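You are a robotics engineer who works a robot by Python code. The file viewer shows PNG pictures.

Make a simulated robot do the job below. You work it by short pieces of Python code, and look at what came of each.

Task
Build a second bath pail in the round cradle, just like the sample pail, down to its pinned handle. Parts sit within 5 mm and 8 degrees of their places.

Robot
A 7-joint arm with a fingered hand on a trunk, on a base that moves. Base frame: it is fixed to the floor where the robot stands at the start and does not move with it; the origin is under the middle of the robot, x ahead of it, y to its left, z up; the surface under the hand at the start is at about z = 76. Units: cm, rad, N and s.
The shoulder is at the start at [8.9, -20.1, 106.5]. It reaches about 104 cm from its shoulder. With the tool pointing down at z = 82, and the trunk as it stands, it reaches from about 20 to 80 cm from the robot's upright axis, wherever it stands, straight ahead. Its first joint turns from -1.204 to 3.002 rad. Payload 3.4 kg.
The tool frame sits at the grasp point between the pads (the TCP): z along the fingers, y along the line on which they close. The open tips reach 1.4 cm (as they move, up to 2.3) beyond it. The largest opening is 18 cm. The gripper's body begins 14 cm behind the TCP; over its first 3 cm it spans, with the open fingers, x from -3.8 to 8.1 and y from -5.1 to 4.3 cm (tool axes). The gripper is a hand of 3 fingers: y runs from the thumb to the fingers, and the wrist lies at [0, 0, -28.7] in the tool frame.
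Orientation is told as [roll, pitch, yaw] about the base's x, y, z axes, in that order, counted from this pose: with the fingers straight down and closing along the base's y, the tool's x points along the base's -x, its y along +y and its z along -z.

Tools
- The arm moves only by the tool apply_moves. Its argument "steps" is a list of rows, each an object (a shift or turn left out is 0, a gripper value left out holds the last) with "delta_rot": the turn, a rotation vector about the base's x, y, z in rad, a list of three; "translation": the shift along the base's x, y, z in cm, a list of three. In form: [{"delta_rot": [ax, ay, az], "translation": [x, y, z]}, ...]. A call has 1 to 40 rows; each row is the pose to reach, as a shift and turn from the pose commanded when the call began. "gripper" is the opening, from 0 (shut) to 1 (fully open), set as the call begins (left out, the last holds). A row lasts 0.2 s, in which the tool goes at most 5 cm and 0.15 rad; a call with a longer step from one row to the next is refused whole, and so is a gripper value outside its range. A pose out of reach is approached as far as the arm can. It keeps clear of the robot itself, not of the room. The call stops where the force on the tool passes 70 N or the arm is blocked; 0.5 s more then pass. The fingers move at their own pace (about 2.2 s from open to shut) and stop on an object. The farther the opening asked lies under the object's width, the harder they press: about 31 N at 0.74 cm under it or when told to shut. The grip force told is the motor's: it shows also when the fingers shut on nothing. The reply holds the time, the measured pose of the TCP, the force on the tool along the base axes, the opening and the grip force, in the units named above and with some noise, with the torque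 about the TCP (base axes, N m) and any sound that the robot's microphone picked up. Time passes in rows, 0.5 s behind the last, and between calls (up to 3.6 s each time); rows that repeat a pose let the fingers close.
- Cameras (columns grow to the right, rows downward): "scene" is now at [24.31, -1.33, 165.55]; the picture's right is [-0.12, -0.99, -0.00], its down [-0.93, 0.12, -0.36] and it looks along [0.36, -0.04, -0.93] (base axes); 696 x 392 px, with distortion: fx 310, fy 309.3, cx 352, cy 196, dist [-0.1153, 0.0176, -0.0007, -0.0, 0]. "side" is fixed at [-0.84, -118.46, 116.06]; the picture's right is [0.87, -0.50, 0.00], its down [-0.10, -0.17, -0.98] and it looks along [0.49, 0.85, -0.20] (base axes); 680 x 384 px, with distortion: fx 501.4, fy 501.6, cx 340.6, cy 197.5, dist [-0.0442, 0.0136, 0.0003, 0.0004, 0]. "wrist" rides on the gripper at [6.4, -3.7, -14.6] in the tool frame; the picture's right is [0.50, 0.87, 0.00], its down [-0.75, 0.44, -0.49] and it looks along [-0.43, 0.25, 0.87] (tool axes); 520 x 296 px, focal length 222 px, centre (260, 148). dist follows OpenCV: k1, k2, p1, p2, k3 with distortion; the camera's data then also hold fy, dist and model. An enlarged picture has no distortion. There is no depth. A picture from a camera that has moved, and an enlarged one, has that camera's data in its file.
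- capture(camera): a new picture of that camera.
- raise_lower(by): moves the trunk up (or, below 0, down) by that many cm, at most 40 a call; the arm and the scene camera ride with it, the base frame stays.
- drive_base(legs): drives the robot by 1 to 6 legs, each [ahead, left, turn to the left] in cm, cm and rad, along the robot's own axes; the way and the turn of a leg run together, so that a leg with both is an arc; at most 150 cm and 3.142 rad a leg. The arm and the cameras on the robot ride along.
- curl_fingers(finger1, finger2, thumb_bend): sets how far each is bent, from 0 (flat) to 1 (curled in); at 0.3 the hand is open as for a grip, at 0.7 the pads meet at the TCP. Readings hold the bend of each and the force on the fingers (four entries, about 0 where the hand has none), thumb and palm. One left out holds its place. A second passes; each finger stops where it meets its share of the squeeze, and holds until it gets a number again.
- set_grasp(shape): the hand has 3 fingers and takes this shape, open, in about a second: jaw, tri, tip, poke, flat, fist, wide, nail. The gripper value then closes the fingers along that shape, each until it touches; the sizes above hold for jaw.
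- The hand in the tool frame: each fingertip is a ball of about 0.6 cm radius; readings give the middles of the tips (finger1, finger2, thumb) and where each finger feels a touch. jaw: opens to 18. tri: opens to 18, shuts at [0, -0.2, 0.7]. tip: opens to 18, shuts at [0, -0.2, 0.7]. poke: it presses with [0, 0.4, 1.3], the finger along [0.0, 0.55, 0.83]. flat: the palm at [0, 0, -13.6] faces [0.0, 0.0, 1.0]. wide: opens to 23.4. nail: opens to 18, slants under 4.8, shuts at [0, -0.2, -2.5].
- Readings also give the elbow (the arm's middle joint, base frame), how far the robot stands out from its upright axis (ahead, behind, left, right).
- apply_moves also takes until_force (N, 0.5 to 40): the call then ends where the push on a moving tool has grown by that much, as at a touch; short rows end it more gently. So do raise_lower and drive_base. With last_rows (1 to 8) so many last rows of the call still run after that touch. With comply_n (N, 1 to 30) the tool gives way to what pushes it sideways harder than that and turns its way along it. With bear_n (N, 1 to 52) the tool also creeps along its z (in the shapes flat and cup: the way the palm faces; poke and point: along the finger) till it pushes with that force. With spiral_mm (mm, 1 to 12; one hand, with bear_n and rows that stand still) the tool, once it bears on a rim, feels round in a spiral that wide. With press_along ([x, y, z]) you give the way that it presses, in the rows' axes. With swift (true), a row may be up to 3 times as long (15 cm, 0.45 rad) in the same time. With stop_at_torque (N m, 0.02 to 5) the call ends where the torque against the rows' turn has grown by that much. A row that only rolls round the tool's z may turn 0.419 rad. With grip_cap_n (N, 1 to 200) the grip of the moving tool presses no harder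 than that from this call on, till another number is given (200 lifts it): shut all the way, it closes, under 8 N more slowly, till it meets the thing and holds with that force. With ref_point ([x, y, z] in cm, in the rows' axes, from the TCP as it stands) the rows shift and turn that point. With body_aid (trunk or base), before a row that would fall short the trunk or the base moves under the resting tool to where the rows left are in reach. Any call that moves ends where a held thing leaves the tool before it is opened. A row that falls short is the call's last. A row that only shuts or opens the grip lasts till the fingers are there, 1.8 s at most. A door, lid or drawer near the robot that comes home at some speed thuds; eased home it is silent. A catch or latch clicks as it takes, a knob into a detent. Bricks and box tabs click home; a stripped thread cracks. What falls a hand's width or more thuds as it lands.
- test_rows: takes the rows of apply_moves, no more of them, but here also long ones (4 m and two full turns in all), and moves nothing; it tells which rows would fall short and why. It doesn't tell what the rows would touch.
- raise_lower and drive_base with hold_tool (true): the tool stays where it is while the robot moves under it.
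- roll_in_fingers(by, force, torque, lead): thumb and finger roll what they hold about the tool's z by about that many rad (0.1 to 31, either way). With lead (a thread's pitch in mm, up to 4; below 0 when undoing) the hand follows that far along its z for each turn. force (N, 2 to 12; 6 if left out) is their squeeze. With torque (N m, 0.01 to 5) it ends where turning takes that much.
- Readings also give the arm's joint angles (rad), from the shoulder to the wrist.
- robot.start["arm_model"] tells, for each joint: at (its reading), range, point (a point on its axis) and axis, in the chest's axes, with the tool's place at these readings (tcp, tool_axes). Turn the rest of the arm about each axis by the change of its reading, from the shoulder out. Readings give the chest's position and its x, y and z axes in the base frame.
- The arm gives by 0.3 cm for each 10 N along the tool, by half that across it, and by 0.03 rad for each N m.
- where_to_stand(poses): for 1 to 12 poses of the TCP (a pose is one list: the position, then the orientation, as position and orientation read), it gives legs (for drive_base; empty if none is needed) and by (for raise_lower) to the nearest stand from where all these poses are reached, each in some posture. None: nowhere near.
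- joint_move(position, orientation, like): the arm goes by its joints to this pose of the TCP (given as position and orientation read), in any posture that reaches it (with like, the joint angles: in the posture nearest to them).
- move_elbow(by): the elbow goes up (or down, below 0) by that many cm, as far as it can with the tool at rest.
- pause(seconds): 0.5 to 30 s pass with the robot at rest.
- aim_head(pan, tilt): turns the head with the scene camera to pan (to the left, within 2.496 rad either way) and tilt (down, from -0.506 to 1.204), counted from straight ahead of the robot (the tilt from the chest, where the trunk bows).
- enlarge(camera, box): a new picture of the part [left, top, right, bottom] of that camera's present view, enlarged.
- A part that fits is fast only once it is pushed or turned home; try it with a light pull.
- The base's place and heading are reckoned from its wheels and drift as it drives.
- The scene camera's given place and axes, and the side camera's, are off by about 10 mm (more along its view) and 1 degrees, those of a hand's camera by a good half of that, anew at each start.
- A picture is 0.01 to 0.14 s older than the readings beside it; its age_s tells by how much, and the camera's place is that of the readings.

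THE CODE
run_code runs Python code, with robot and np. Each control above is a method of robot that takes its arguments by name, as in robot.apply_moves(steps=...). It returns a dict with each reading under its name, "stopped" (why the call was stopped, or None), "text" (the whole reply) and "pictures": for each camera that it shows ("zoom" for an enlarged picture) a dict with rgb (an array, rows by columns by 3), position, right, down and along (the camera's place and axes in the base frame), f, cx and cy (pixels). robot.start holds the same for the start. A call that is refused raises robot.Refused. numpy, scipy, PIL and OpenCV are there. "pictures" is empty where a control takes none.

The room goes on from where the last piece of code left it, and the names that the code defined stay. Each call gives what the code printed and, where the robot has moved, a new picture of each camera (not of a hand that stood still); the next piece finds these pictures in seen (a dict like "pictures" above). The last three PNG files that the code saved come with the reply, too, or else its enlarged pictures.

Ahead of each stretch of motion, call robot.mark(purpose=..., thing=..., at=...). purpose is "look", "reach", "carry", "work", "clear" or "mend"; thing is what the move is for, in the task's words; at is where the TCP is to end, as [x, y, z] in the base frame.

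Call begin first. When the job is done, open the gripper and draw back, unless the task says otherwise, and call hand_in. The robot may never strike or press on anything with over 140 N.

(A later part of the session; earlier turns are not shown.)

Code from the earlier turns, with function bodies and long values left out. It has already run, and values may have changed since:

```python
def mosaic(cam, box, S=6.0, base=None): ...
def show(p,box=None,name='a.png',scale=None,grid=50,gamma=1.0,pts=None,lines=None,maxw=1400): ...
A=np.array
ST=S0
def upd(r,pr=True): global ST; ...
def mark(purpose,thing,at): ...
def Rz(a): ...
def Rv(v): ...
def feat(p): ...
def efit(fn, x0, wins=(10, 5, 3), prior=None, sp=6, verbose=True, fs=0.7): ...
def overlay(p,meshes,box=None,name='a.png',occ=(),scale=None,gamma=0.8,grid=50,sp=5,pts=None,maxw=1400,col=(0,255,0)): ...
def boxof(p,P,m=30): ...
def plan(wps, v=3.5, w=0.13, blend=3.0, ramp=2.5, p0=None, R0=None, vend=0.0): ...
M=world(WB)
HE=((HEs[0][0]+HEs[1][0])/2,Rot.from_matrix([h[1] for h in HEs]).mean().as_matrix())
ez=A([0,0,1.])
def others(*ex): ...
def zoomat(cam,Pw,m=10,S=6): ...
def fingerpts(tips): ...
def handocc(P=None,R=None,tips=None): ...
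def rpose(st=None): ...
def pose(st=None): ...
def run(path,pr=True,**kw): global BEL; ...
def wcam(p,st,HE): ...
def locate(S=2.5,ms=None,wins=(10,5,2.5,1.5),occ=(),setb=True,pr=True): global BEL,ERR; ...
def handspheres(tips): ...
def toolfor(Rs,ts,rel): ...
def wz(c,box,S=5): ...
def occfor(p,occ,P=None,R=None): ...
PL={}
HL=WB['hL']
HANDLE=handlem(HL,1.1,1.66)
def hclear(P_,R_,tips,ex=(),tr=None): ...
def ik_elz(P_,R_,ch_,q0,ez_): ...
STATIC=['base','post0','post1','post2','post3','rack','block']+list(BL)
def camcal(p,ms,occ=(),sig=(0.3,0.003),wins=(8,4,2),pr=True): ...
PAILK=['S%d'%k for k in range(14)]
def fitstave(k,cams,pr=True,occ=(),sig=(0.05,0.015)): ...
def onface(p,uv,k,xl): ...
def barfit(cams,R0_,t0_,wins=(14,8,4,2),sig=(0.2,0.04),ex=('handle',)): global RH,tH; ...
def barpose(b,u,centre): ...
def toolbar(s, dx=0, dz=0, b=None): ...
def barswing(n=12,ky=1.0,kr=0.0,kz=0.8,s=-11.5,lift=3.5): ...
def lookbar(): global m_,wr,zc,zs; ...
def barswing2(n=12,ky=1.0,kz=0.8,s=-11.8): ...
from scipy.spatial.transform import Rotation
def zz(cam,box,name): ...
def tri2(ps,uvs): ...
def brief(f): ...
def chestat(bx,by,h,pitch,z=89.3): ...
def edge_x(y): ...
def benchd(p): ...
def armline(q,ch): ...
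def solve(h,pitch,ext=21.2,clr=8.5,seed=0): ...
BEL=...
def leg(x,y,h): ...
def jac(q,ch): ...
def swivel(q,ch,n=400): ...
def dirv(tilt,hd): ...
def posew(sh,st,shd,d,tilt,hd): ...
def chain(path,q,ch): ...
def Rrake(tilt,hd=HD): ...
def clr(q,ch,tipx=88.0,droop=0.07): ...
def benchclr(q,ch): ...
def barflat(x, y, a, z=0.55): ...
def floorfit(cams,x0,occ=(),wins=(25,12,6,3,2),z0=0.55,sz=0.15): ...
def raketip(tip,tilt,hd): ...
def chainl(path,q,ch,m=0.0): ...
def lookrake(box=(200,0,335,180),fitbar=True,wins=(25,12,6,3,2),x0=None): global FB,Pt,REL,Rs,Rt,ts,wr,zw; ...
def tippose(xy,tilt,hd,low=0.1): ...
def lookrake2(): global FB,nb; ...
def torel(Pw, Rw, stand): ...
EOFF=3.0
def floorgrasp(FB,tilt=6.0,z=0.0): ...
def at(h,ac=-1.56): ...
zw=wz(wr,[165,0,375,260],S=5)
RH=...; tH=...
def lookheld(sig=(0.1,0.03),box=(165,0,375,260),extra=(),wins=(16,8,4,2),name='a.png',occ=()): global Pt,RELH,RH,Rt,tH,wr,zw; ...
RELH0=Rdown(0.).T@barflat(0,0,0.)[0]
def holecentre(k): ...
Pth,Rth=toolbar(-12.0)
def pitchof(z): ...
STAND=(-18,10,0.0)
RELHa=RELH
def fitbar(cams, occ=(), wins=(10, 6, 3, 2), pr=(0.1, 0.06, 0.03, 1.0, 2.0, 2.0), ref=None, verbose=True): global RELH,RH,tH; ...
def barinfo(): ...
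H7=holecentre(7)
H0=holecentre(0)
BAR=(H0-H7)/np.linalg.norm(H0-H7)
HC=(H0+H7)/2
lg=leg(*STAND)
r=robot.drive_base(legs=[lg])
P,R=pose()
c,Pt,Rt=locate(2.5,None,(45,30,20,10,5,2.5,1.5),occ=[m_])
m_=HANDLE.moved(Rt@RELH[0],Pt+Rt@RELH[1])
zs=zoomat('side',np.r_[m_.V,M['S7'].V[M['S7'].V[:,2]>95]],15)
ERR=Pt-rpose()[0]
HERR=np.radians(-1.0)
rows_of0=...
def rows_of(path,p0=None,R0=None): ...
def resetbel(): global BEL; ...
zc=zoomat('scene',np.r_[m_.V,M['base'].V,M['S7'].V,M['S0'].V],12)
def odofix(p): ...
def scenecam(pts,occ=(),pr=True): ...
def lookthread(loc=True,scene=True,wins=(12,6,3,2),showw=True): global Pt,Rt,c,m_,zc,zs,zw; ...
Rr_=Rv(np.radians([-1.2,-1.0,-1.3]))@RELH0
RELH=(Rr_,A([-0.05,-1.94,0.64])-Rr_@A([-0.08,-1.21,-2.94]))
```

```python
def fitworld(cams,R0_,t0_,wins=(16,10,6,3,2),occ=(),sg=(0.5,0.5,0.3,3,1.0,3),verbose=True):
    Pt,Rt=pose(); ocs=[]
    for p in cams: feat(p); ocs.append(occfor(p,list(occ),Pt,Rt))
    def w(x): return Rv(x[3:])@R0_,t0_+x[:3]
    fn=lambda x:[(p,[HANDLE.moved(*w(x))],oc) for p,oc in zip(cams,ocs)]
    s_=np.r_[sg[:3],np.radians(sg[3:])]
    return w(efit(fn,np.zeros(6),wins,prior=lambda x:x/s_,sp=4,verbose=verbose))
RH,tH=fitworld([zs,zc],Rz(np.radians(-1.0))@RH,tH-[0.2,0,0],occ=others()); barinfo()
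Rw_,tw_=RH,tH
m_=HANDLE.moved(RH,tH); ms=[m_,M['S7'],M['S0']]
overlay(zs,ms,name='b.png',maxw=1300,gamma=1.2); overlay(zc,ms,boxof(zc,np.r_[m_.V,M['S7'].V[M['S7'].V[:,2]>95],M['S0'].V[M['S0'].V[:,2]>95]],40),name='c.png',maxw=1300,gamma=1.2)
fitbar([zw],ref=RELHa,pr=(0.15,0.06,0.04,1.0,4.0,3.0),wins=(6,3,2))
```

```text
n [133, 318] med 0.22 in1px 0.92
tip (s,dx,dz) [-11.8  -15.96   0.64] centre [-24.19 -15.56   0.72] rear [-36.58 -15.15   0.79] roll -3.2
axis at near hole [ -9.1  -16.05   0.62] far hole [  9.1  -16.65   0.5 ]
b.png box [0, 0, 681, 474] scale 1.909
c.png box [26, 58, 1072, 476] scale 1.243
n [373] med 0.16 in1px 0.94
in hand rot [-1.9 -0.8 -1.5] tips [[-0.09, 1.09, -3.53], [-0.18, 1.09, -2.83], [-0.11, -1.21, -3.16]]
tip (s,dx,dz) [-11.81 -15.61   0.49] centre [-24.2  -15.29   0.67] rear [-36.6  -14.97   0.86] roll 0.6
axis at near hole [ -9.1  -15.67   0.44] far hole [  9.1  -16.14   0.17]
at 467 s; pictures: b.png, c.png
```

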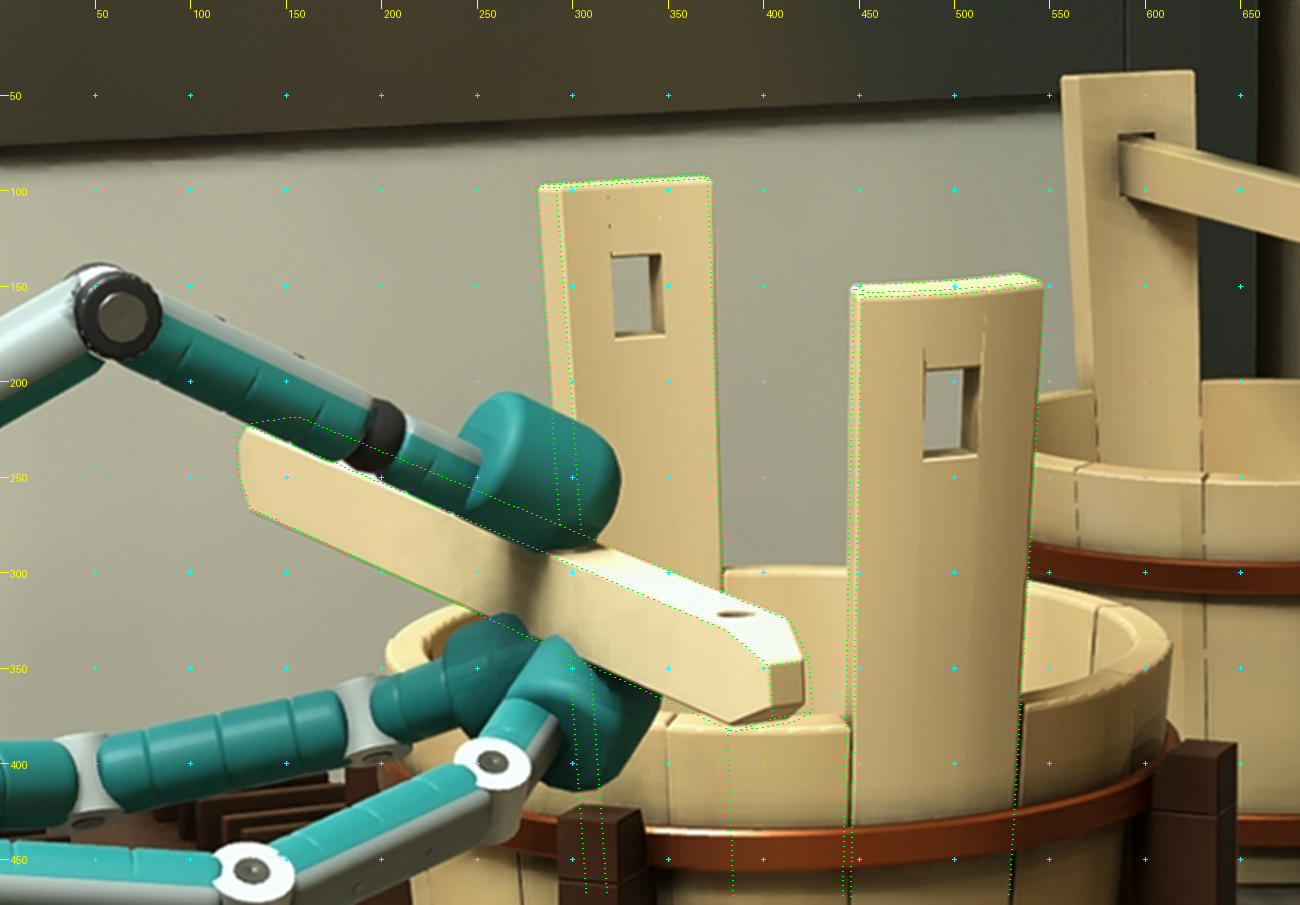

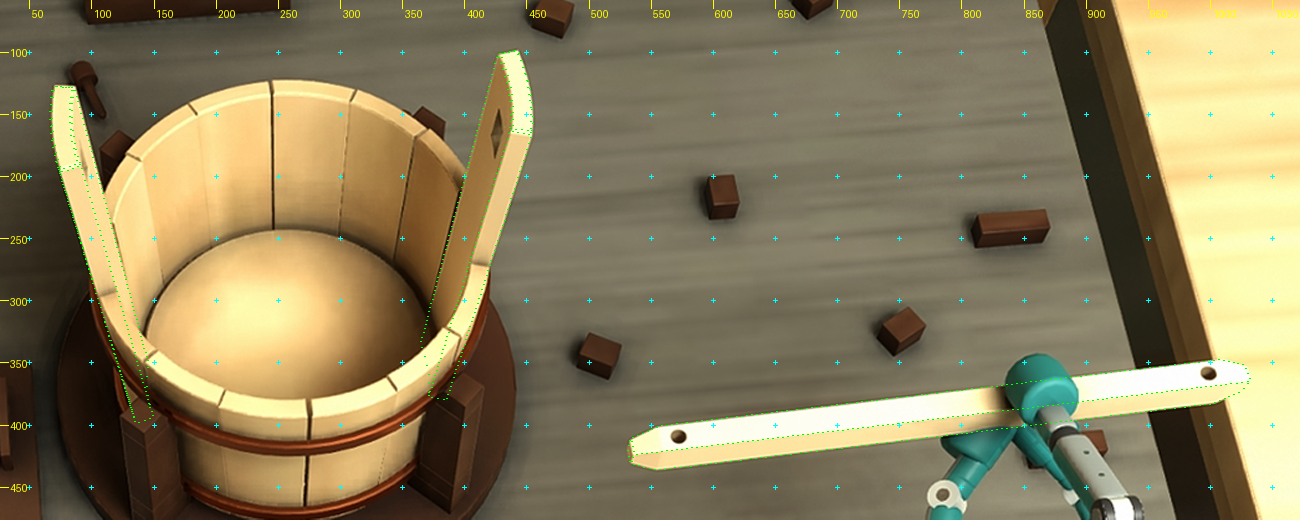

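```python
def setrel(Rw,tw,roll=None):
    global RELH,RH,tH
    if roll is not None:
        b_=Rw[:,2]; n_=np.cross(b_,ez); n_/=np.linalg.norm(n_); u=np.cross(n_,b_); u=u*np.cos(np.radians(roll))+n_*np.sin(np.radians(roll)); Rw=barpose(b_,u,tw)[0]
    P,R=pose(); RH,tH=Rw,tw; RELH=(R.T@Rw,R.T@(tw-P))
RELw=RELH; setrel(Rw_,tw_,-0.3); barinfo()
Pa,Ra=toolbar(-11.0); Pb,Rb=toolbar(-11.8,-2.0)
pp=plan([(Pb,Rb),(Pa,Ra,1.2)],v=3.0,w=0.05,blend=1.0); print(len(pp),robot.test_rows(steps=rows_of(pp))['text'].split('\n')[0])
mark('carry','handle',toolbar(3.3)[0])
run(pp+[pp[-1]],pr=False); print(ST['stopped'],ST['joint angles'])
def lookworld(wins=(12,6,3,2),roll=None,wrist=True):
    global zs,zc,RH,tH,c,zw,Pt,Rt
    P,R=pose(); m_=HANDLE.moved(R@RELH[0],P+R@RELH[1]); top=np.r_[M['S7'].V[M['S7'].V[:,2]>94],M['S0'].V[M['S0'].V[:,2]>94]]
    zs=zoomat('side',np.r_[m_.V,top],12); zc=scenecam(m_.V,occ=[m_],pr=False)
    RH,tH=fitworld([zs,zc],R@RELH[0],P+R@RELH[1],wins=wins,occ=others()); barinfo()
    m_=HANDLE.moved(RH,tH); ms=[m_,M['S7'],M['S0']]
    overlay(zs,ms,name='b.png',maxw=1300,gamma=1.2); overlay(zc,ms,boxof(zc,np.r_[m_.V,top],30),name='c.png',maxw=1300,gamma=1.2)
    if wrist:
        c=wcam(mosaic('wrist',[0,0,520,296],S=2.5),ST,HE); show(c,name='a.png',maxw=1300,grid=1000)
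lookworld()
```

```text
tip (s,dx,dz) [-11.8  -15.96   0.64] centre [-24.19 -15.56   0.72] rear [-36.58 -15.15   0.79] roll -0.3
axis at near hole [ -9.1  -16.05   0.62] far hole [  9.1  -16.65   0.5 ]
9 every row is in reach
None [0.585, 1.229, -1.026, 1.855, -0.923, -0.759, -0.976]
n [207, 297] med 0.20 in1px 0.88
tip (s,dx,dz) [-11.03  -0.03  -0.14] centre [-23.43  -0.04  -0.04] rear [-35.82  -0.04   0.07] roll -3.7
axis at near hole [-9.1  -0.03 -0.16] far hole [ 9.1  -0.03 -0.32]
b.png box [0, 0, 705, 411] scale 1.844
c.png box [36, 65, 970, 223] scale 1.392
a.png box [0, 0, 1300, 740] scale 1.000
at 470 s; pictures: scene, wrist, side, b.png, c.png, a.png
```

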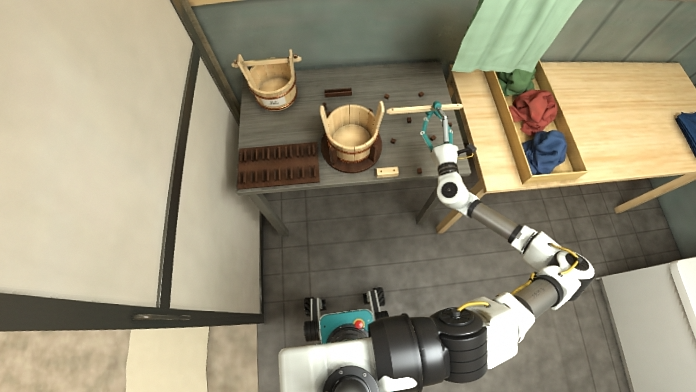

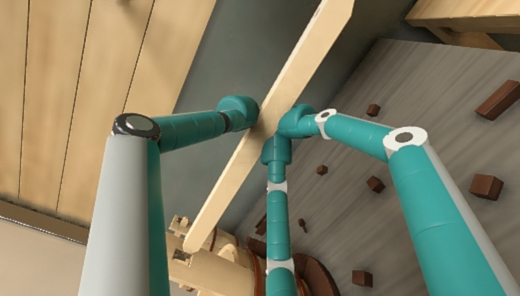

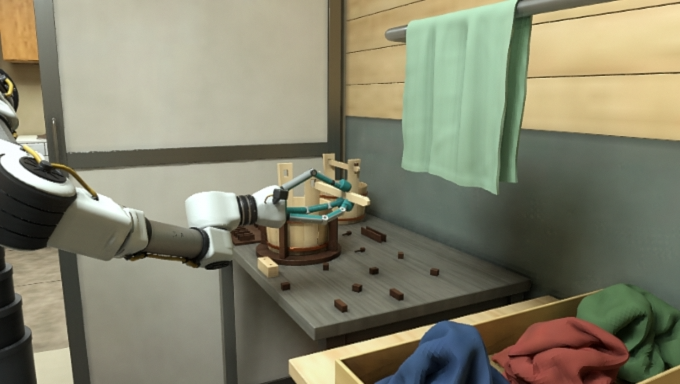

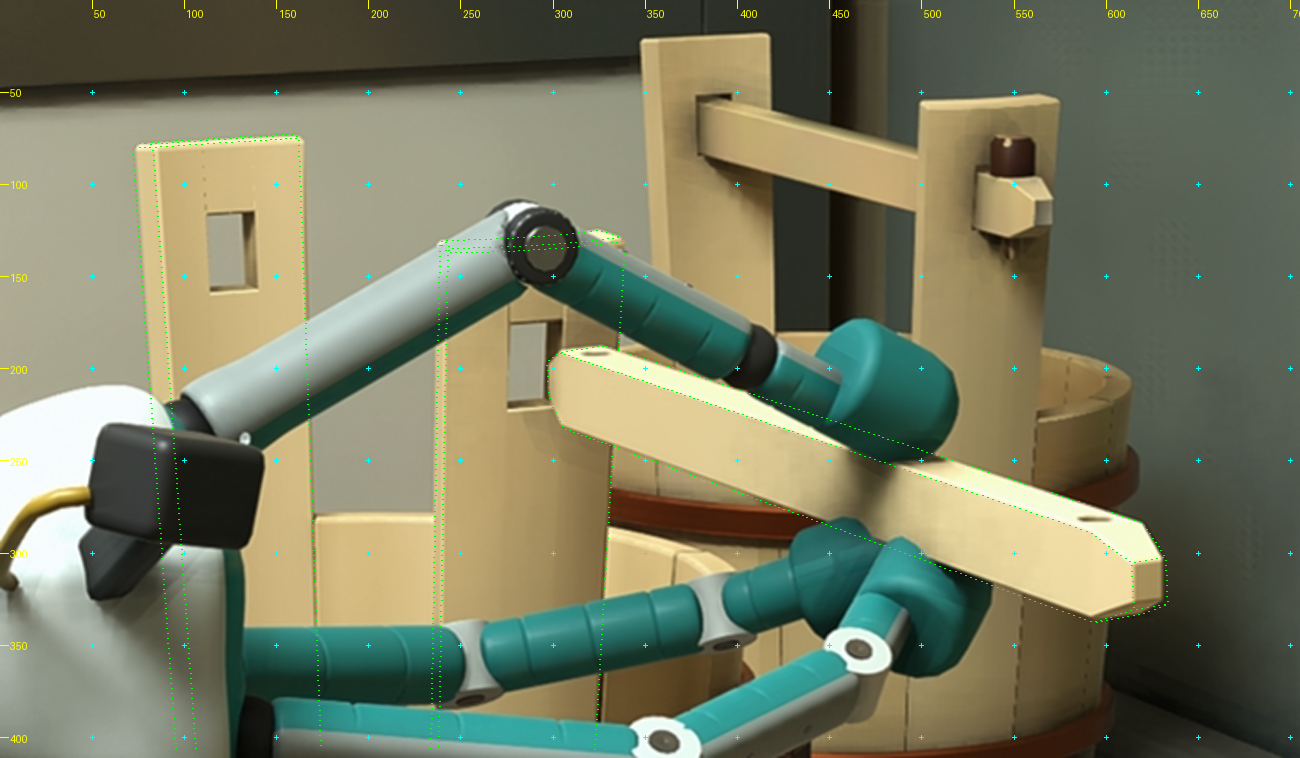

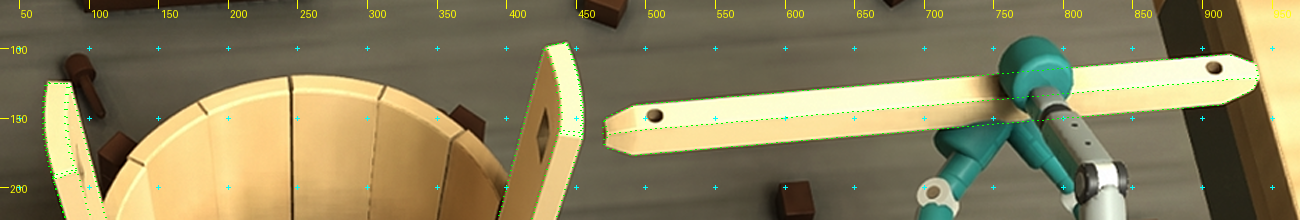

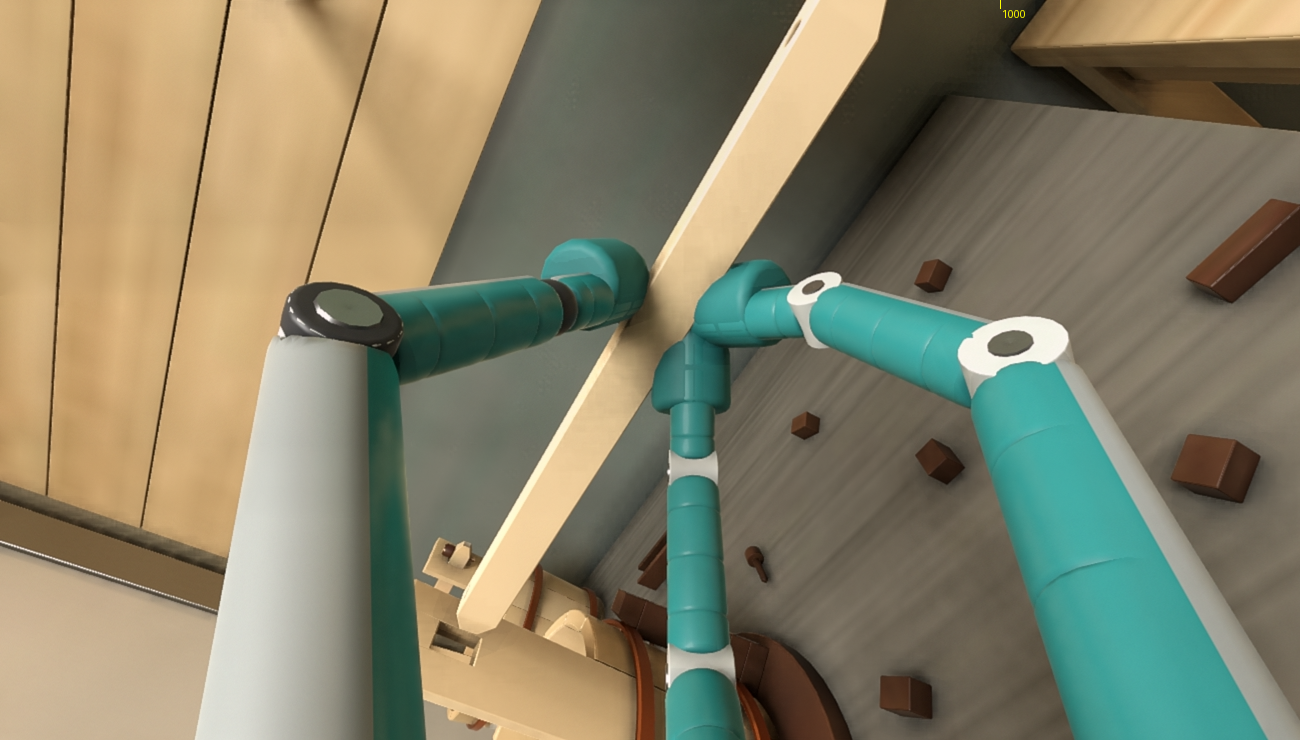

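```python
setrel(RH,tH,-1.0)
pp=plan([toolbar(-10.0)+(0.6,),toolbar(-8.0)+(0.6,),toolbar(-6.0)+(1.0,)],v=1.0,w=0.02,blend=0.2,ramp=1.2); print(len(pp))
mark('work','handle',toolbar(3.3)[0])
run(pp+[pp[-1]],pr=False); print(ST['stopped'],ST['wrist_force'],ST['finger forces'])
lookworld()
m_=HANDLE.moved(RH,tH); fitstave(7,[zs,zc],occ=[m_])
```

```text
9
None [0.1, -0.6, -0.8] [0.1, 0.0, 0.1, 0.0, 14.2, 0.0]
n [147, 281] med 0.28 in1px 0.81
tip (s,dx,dz) [-5.91 -0.04 -0.  ] centre [-18.31  -0.12   0.05] rear [-30.7   -0.2    0.09] roll -3.0
axis at near hole [-9.1  -0.06  0.01] far hole [ 9.1   0.05 -0.06]
b.png box [0, 0, 681, 385] scale 1.909
c.png box [36, 61, 875, 220] scale 1.549
a.png box [0, 0, 1300, 740] scale 1.000
slot 7 foot r 7.41 z 77.64 lat -0.05 | top r 9.42 lat -0.05 | lean 5.4 side -0.0 twist 0.5
at 472 s; pictures: scene, wrist, side, b.png, c.png, a.png
```

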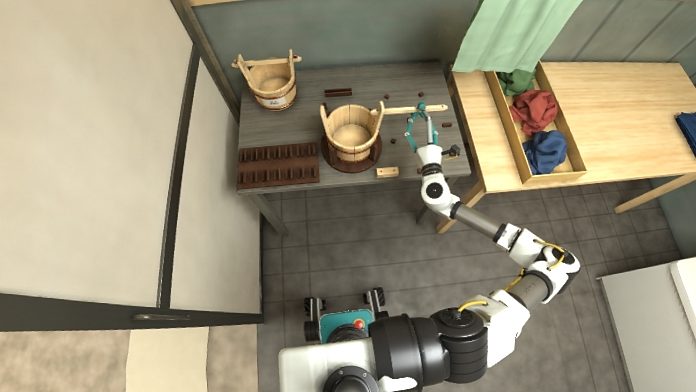

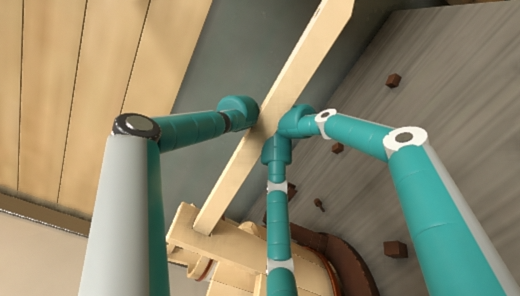

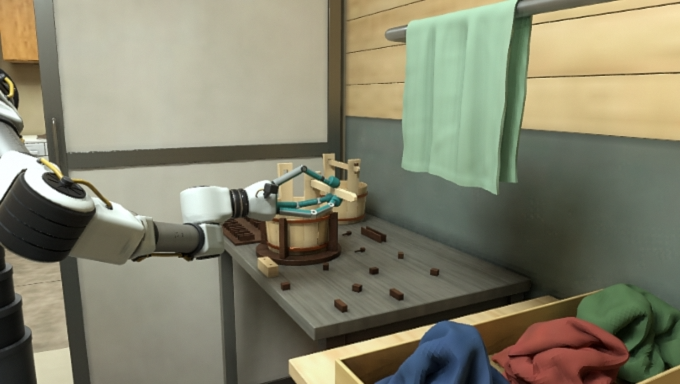

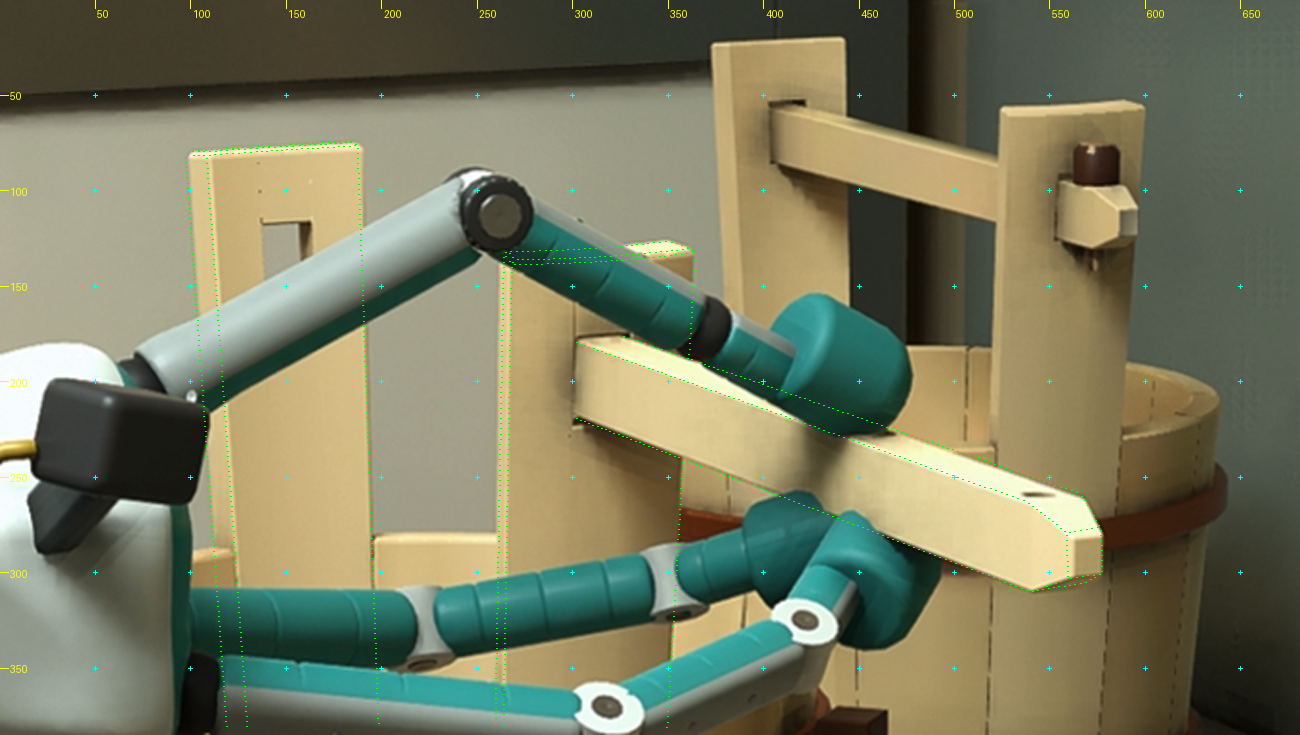

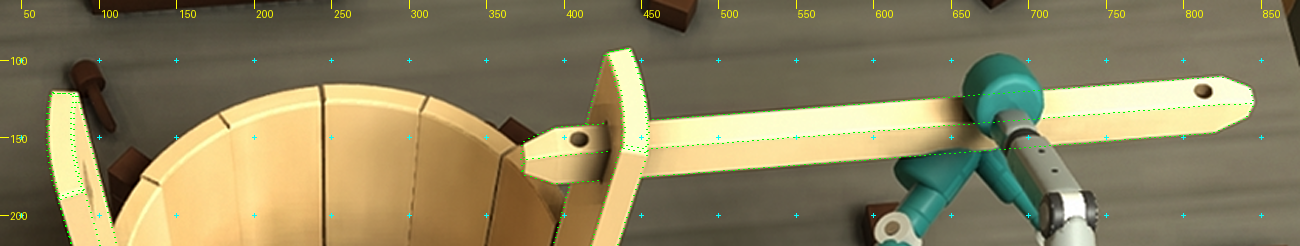

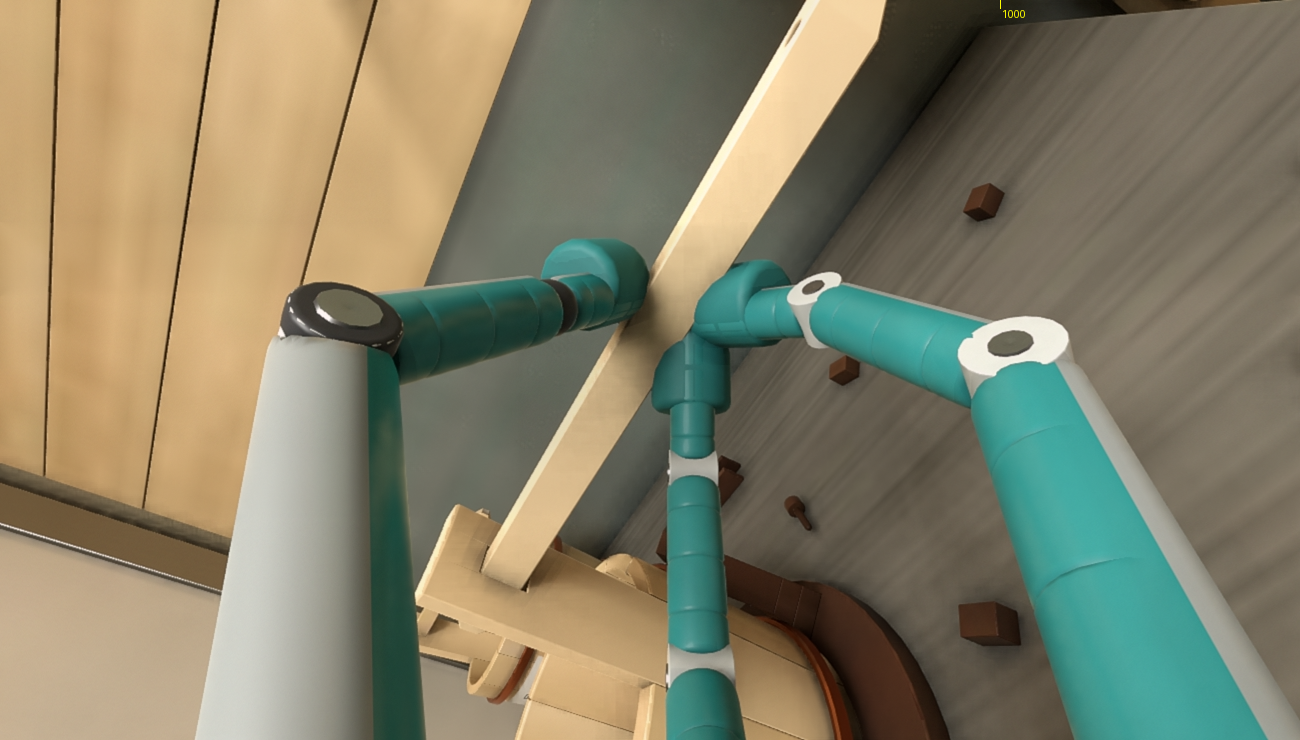

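```python
setrel(RH,tH,-1.0)
brief(hclear); brief(handspheres); brief(fingerpts)
T=A(ST['fingertips'])
for s_ in (1.0,2.5,3.0,3.36,3.8):
    print(s_,hclear(*toolbar(s_),T,()))
print((PL[7][2]+PL[7][1][:,2]*(95.31-PL[7][2][2])/PL[7][1][2,2]-HC)@BAR)
```

```text
hclear (P_, R_, tips, ex=(), tr=None) tr ? obstacles ex () =>('tr', 'N'); handspheres tips () =>S; np .tile np .repeat (0.85, 0.75, 0.58) 9 () 3 () S None 81 3 =>None; S None None None 3 [] R_ .T @ P_ + =>('X', 'tr'); .query X () =>('d', 'j'); ('d', 'S') None None 3 [] - =>('d', 'd'); .argmin () =>a; round ('d', 'a') [] 2 () ('N', 'j') a [] [] round X None None 2 [] S None None 3 [] - .min () 76.2 - 2 () RET;

handspheres (tips) =>S; fingerpts tips () =>f; range 3 () =>i; np .linspace 0 1 9 () =>('t', 'S'); .append np .r_ ('f', 'i') [] ('t', 'f') i 1 + [] ('f', 'i') [] - * + (0.85, 0.75, 0.65) i [] [] () (-17.5, -20, -23, -26) =>('z', 'S'); .append 0 0 z 4.6 () range 0 360 40 () =>('a', 'S'); .append 3.2 np .cos np .radians a () () * 3.2 np .sin np .radians a () () * -14.8 1.4 () S (5.3, -4.4, -15, 2.2) (6.4, -3.7, -15.3, 2.2) += =>S; np .array S () RET;

fingerpts (tips) =>out; enumerate zip tips np .radians (30, 150, 270) () () () =>k; =>('t', 'a'); np .array t float () =>t; er a () =>('d', 't'); d @ =>r; np .interp r (0, 3.1, 6, 9.6, 12.5) (5.9, 6.7, 7.2, 7.6, 8.8) () =>k1; np .interp r (0, 3.1, 6, 9.6, 12.5) (3.0, 5.1, 7.2, 9.3, 11.3) () =>k2; np .interp r (0, 9.6, 12.5) (-7.0, -7.6, -8.6) () =>z1; np .interp r (0, 3.1, 9.6, 12.5) (-1.9, -2.2, -2.8, -4.2) () =>z2; out .append np .array 3.0 d * (0, 0, -13.6) + ('k1', 'd') * 0 0 z1 + ('k2', 'd') * 0 0 z2 + t () () out RET;

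1.0 (np.float64(1.61), 'S7', np.float64(14.95))
2.5 (np.float64(0.28), 'S7', np.float64(14.95))
3.0 (np.float64(-0.19), 'S7', np.float64(14.95))
3.36 (np.float64(-0.51), 'S7', np.float64(14.95))
3.8 (np.float64(-0.53), 'S7', np.float64(14.95))
-9.052882704722249
at 472 s; pictures: none, as the robot has not moved
```

```python
def toolbar2(sc,beta=0.,piv=-9.1,dx=0.,dz=0.):
    # sc: where the handle's middle is along the line of the holes; beta: turn about the near hole
    b_=Rz(np.radians(beta))@BAR; o=HC+BAR*piv+np.cross(BAR,ez)*dx+ez*dz
    return toolfor(*barpose(b_,ez,o+b_*(sc-piv)),RELH)
for be in (0,4,5,6):
    print(be,[hclear(*toolbar2(sc,be),T,())[0] for sc in (-9.6,-9.35,-9.2,-9.05)])
```

```text
0 [np.float64(-0.0), np.float64(-0.24), np.float64(-0.37), np.float64(-0.5)]
4 [np.float64(0.14), np.float64(-0.1), np.float64(-0.24), np.float64(-0.38)]
5 [np.float64(0.17), np.float64(-0.07), np.float64(-0.21), np.float64(-0.35)]
6 [np.float64(0.2), np.float64(-0.03), np.float64(-0.17), np.float64(-0.31)]
at 472 s; pictures: none, as the robot has not moved
```

```python
pp=plan([toolbar2(-14,0)+(1.3,),toolbar2(-11.0,2.0)+(1.1,),toolbar2(-9.75,3.5)+(0.6,)],v=1.3,w=0.02,blend=0.3,ramp=1.5); print(len(pp))
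mark('work','handle',toolbar2(-9.2,3.5)[0])
run(pp+[pp[-1]],pr=False); print(ST['stopped'],ST['wrist_force'],ST['finger forces'])
lookworld(wrist=False)
m_=HANDLE.moved(RH,tH); fitstave(7,[zs,zc],occ=[m_])
p=odofix(zoomat('scene',A([H7+[0,0,0],H7+[-7,-7,-3],H7+[3,3,3]]),4)); show(p,name='c.png',grid=1000,maxw=1000,scale=2,gamma=1.2)
c=wcam(mosaic('wrist',[170,70,350,260],S=5),ST,HE); show(c,name='a.png',maxw=1000,grid=1000)
```

```text
10
None [0.5, 0.5, -1.1] [0.0, 0.0, 0.0, 0.0, 14.2, 0.1]
n [166, 284] med 0.23 in1px 0.90
tip (s,dx,dz) [ 2.55 -0.57  0.02] centre [-9.83  0.16 -0.06] rear [-22.21   0.88  -0.14] roll -2.1
axis at near hole [-9.1   0.12 -0.05] far hole [ 9.1  -0.95  0.06]
b.png box [0, 0, 681, 385] scale 1.909
c.png box [37, 56, 712, 224] scale 1.926
slot 7 foot r 7.40 z 77.64 lat -0.07 | top r 9.43 lat +0.08 | lean 5.4 side 0.4 twist 0.3
c.png box [0, 0, 731, 409] scale 2.000
a.png box [0, 0, 900, 950] scale 1.053
at 474 s; pictures: scene, wrist, side, b.png, c.png, a.png
```

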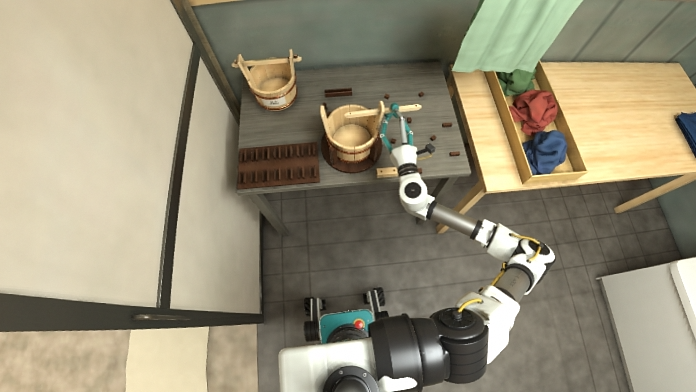

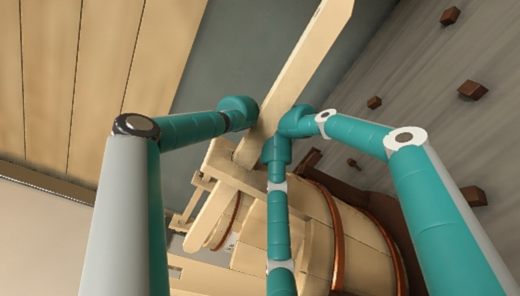

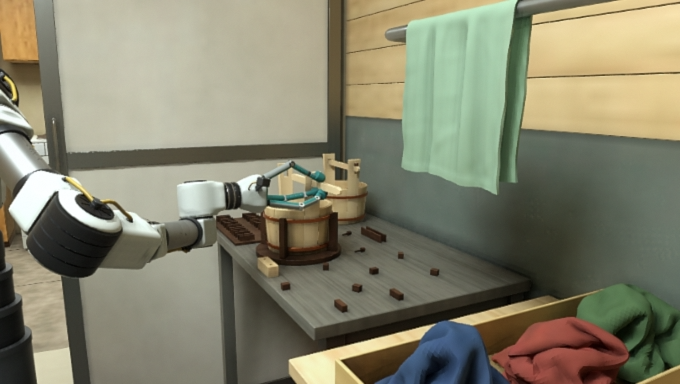

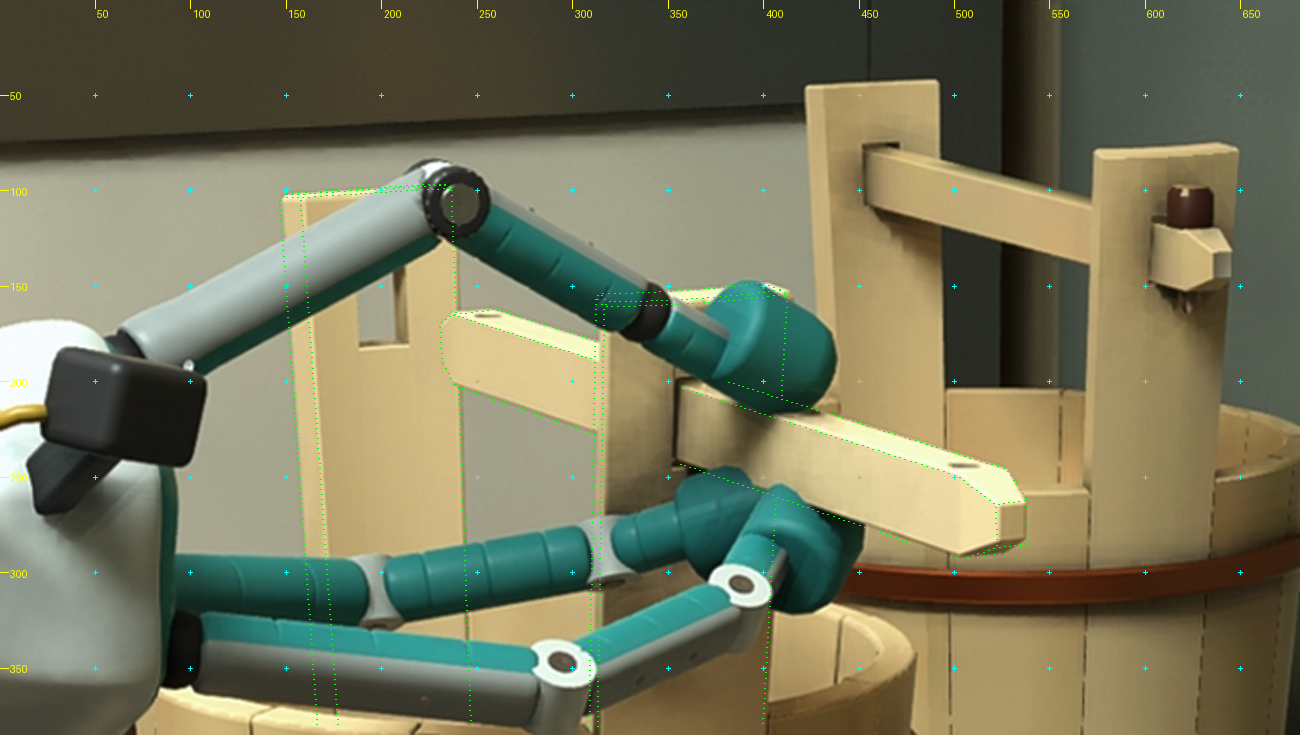

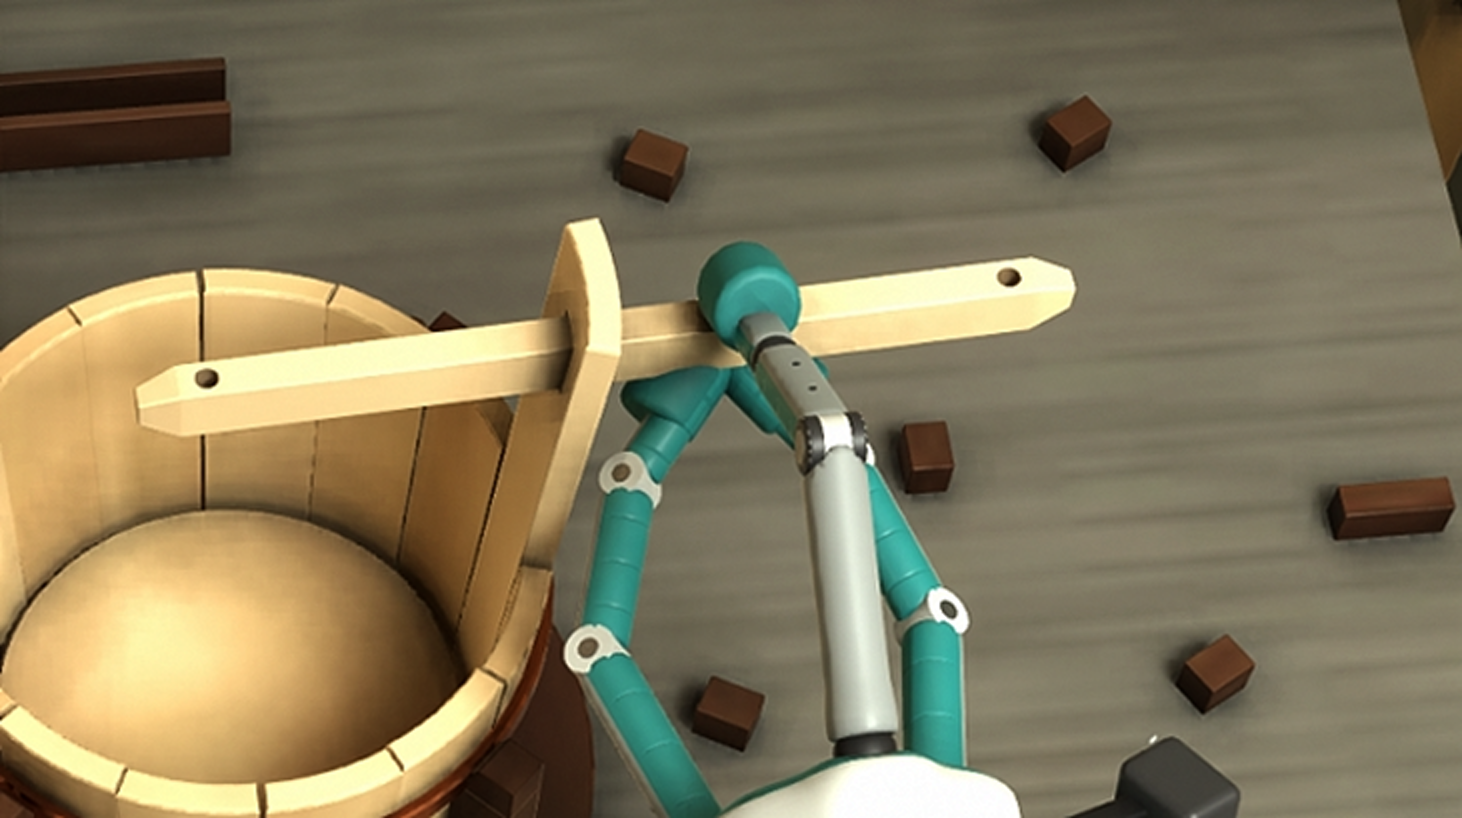

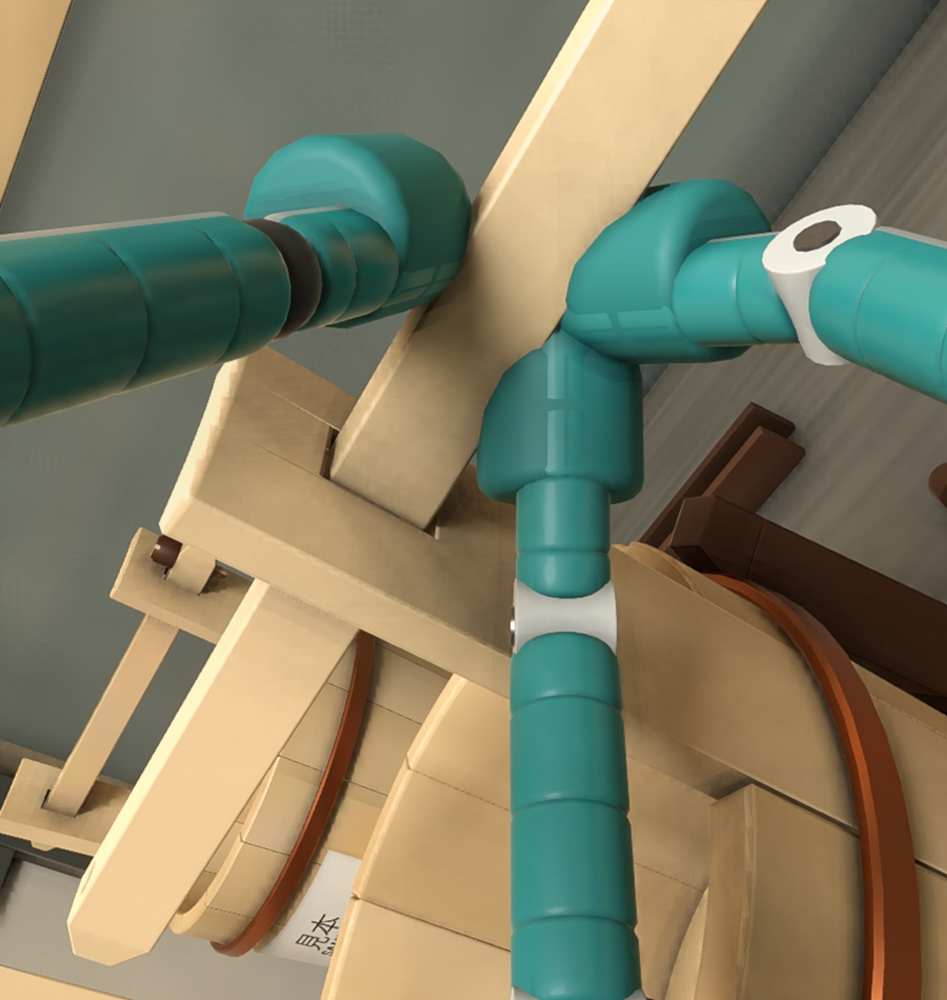

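```python
setrel(RH,tH,-0.5)
mark('work','handle',toolbar2(-9.25,3.0)[0])
pp=plan([toolbar2(-9.25,3.0,dz=-0.08,dx=0.02)],v=0.35,w=0.02,ramp=1.0)
run(pp+[pp[-1]],pr=False); print(ST['stopped'],ST['wrist_force'],ST['finger forces'])
lookworld(wrist=False)
m_=HANDLE.moved(RH,tH); fitstave(7,[zs,zc],occ=[m_])
```

```text
None [0.7, -0.1, 0.8] [0.0, 0.0, 0.0, 0.1, 14.1, 0.0]
n [178, 289] med 0.23 in1px 0.89
tip (s,dx,dz) [ 3.21 -0.77 -0.11] centre [-9.16 -0.04 -0.11] rear [-21.54   0.69  -0.12] roll -1.6
axis at near hole [-9.1  -0.05 -0.11] far hole [ 9.1  -1.12 -0.11]
b.png box [0, 0, 681, 385] scale 1.909
c.png box [36, 56, 700, 232] scale 1.958
slot 7 foot r 7.40 z 77.65 lat -0.06 | top r 9.41 lat -0.10 | lean 5.4 side -0.1 twist 0.3
at 475 s; pictures: scene, wrist, side, b.png, c.png
```

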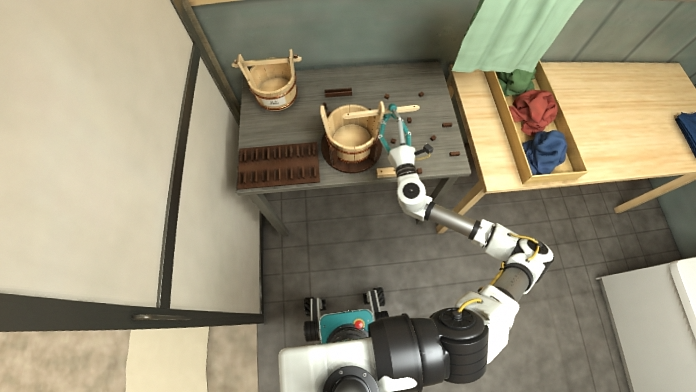

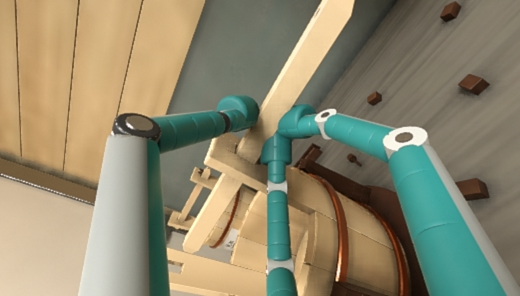

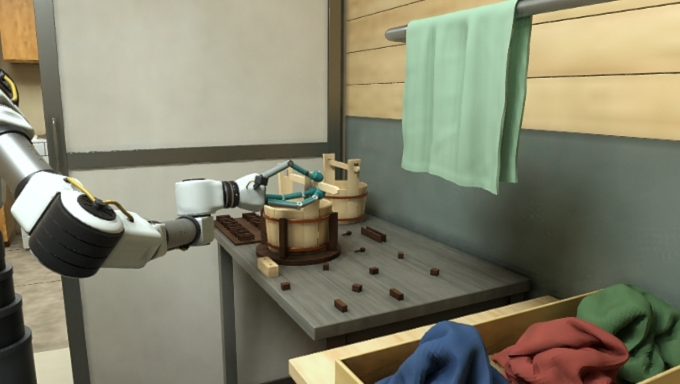

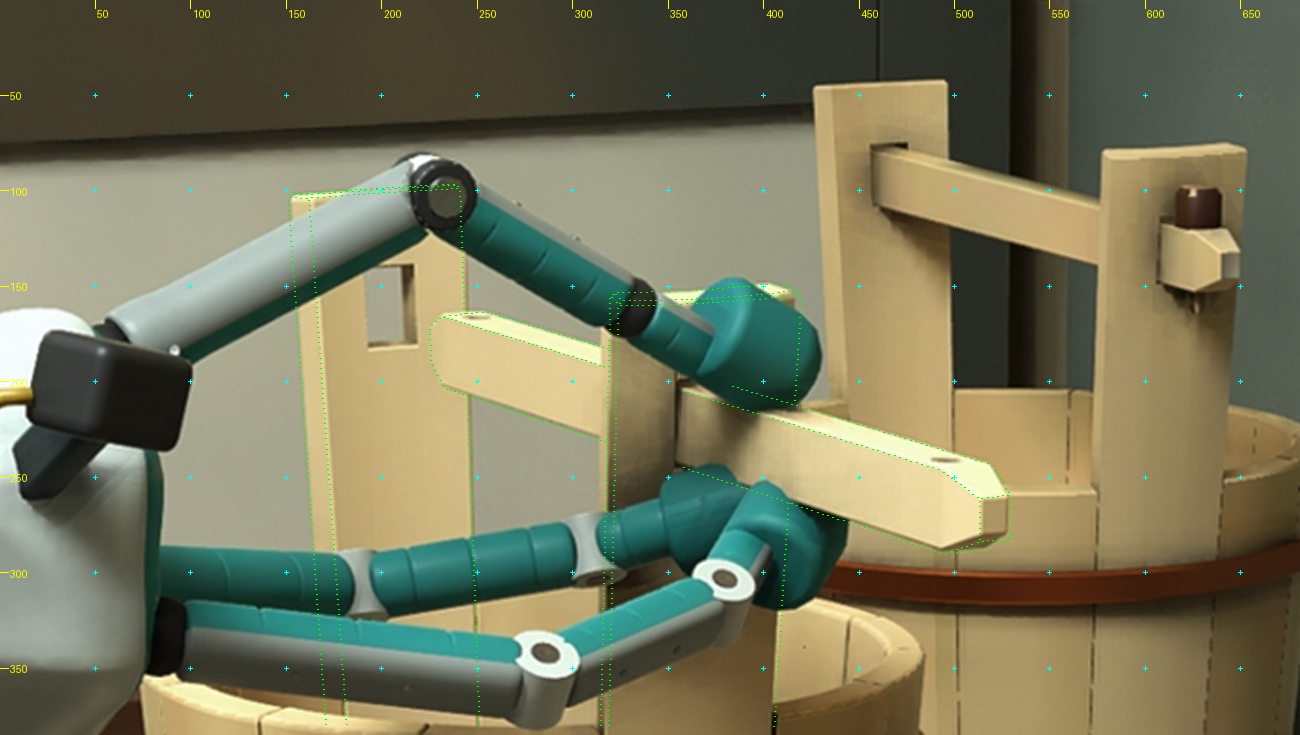

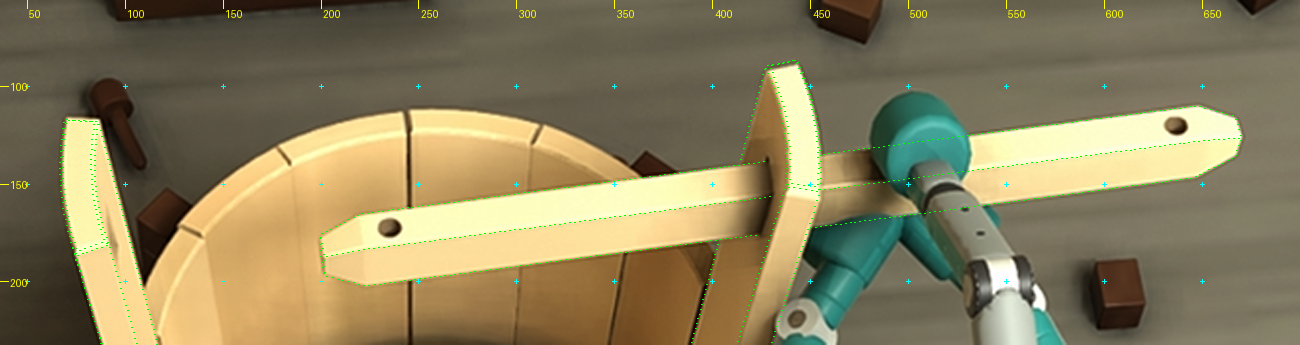

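```python
P,R=pose(); Rb0,tb0=RH.copy(),tH.copy()
mark('clear','handle',P+[0,0,-0.7])
r=robot.curl_fingers(thumb_bend=0.582); upd(r)
pp=plan([(P+[0,0,-0.7]-BAR*0.15,R)],v=0.3,ramp=1.0)
run(pp+[pp[-1]],pr=False); print(ST['stopped'],ST['fingertips'],ST['finger forces'],ST.get('touch'))
setrel(Rb0,tb0)
lookworld(wins=(20,12,6,3,2),wrist=False)
```

```text
t 476.4 stop None 
 pos [53.05, -13.42, 95.36] ori [-1.549, -0.025, 1.593] F [0.7, 0.4, -0.1] M [0.02, 0.0, -0.02] w 1.06 gf 2.3 
 tips [[0.42, -0.45, 0.39], [-0.27, -0.42, 0.44], [0.05, -2.97, 0.8]] ff [0.0, 0.1, 0.0, 0.0, 4.5, 0.0] 
 q [0.691, 0.977, -1.131, 1.969, -0.733, -0.92, -1.347] elbow [1.18, -41.18, 97.96]
 extra {'mean force': [0.02, -0.01, -0.53], 'touch': [None, None, [0.02, -2.64, 0.81]]}
None [[0.42, -0.45, 0.39], [-0.34, -0.5, 0.45], [-0.04, -3.07, 0.5]] [0.0, 0.0, 0.0, 0.1, 2.3, 0.1] [None, None, [0.08, -2.73, 0.57]]
n [78, 268] med 0.20 in1px 0.89
tip (s,dx,dz) [ 3.07  0.06 -1.03] centre [-9.31  0.73 -0.9 ] rear [-21.68   1.4   -0.77] roll 0.3
axis at near hole [-9.1   0.72 -0.9 ] far hole [ 9.1  -0.27 -1.09]
b.png box [0, 0, 680, 385] scale 1.912
c.png box [35, 56, 696, 227] scale 1.967
at 478 s; pictures: scene, wrist, side, b.png, c.png
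```

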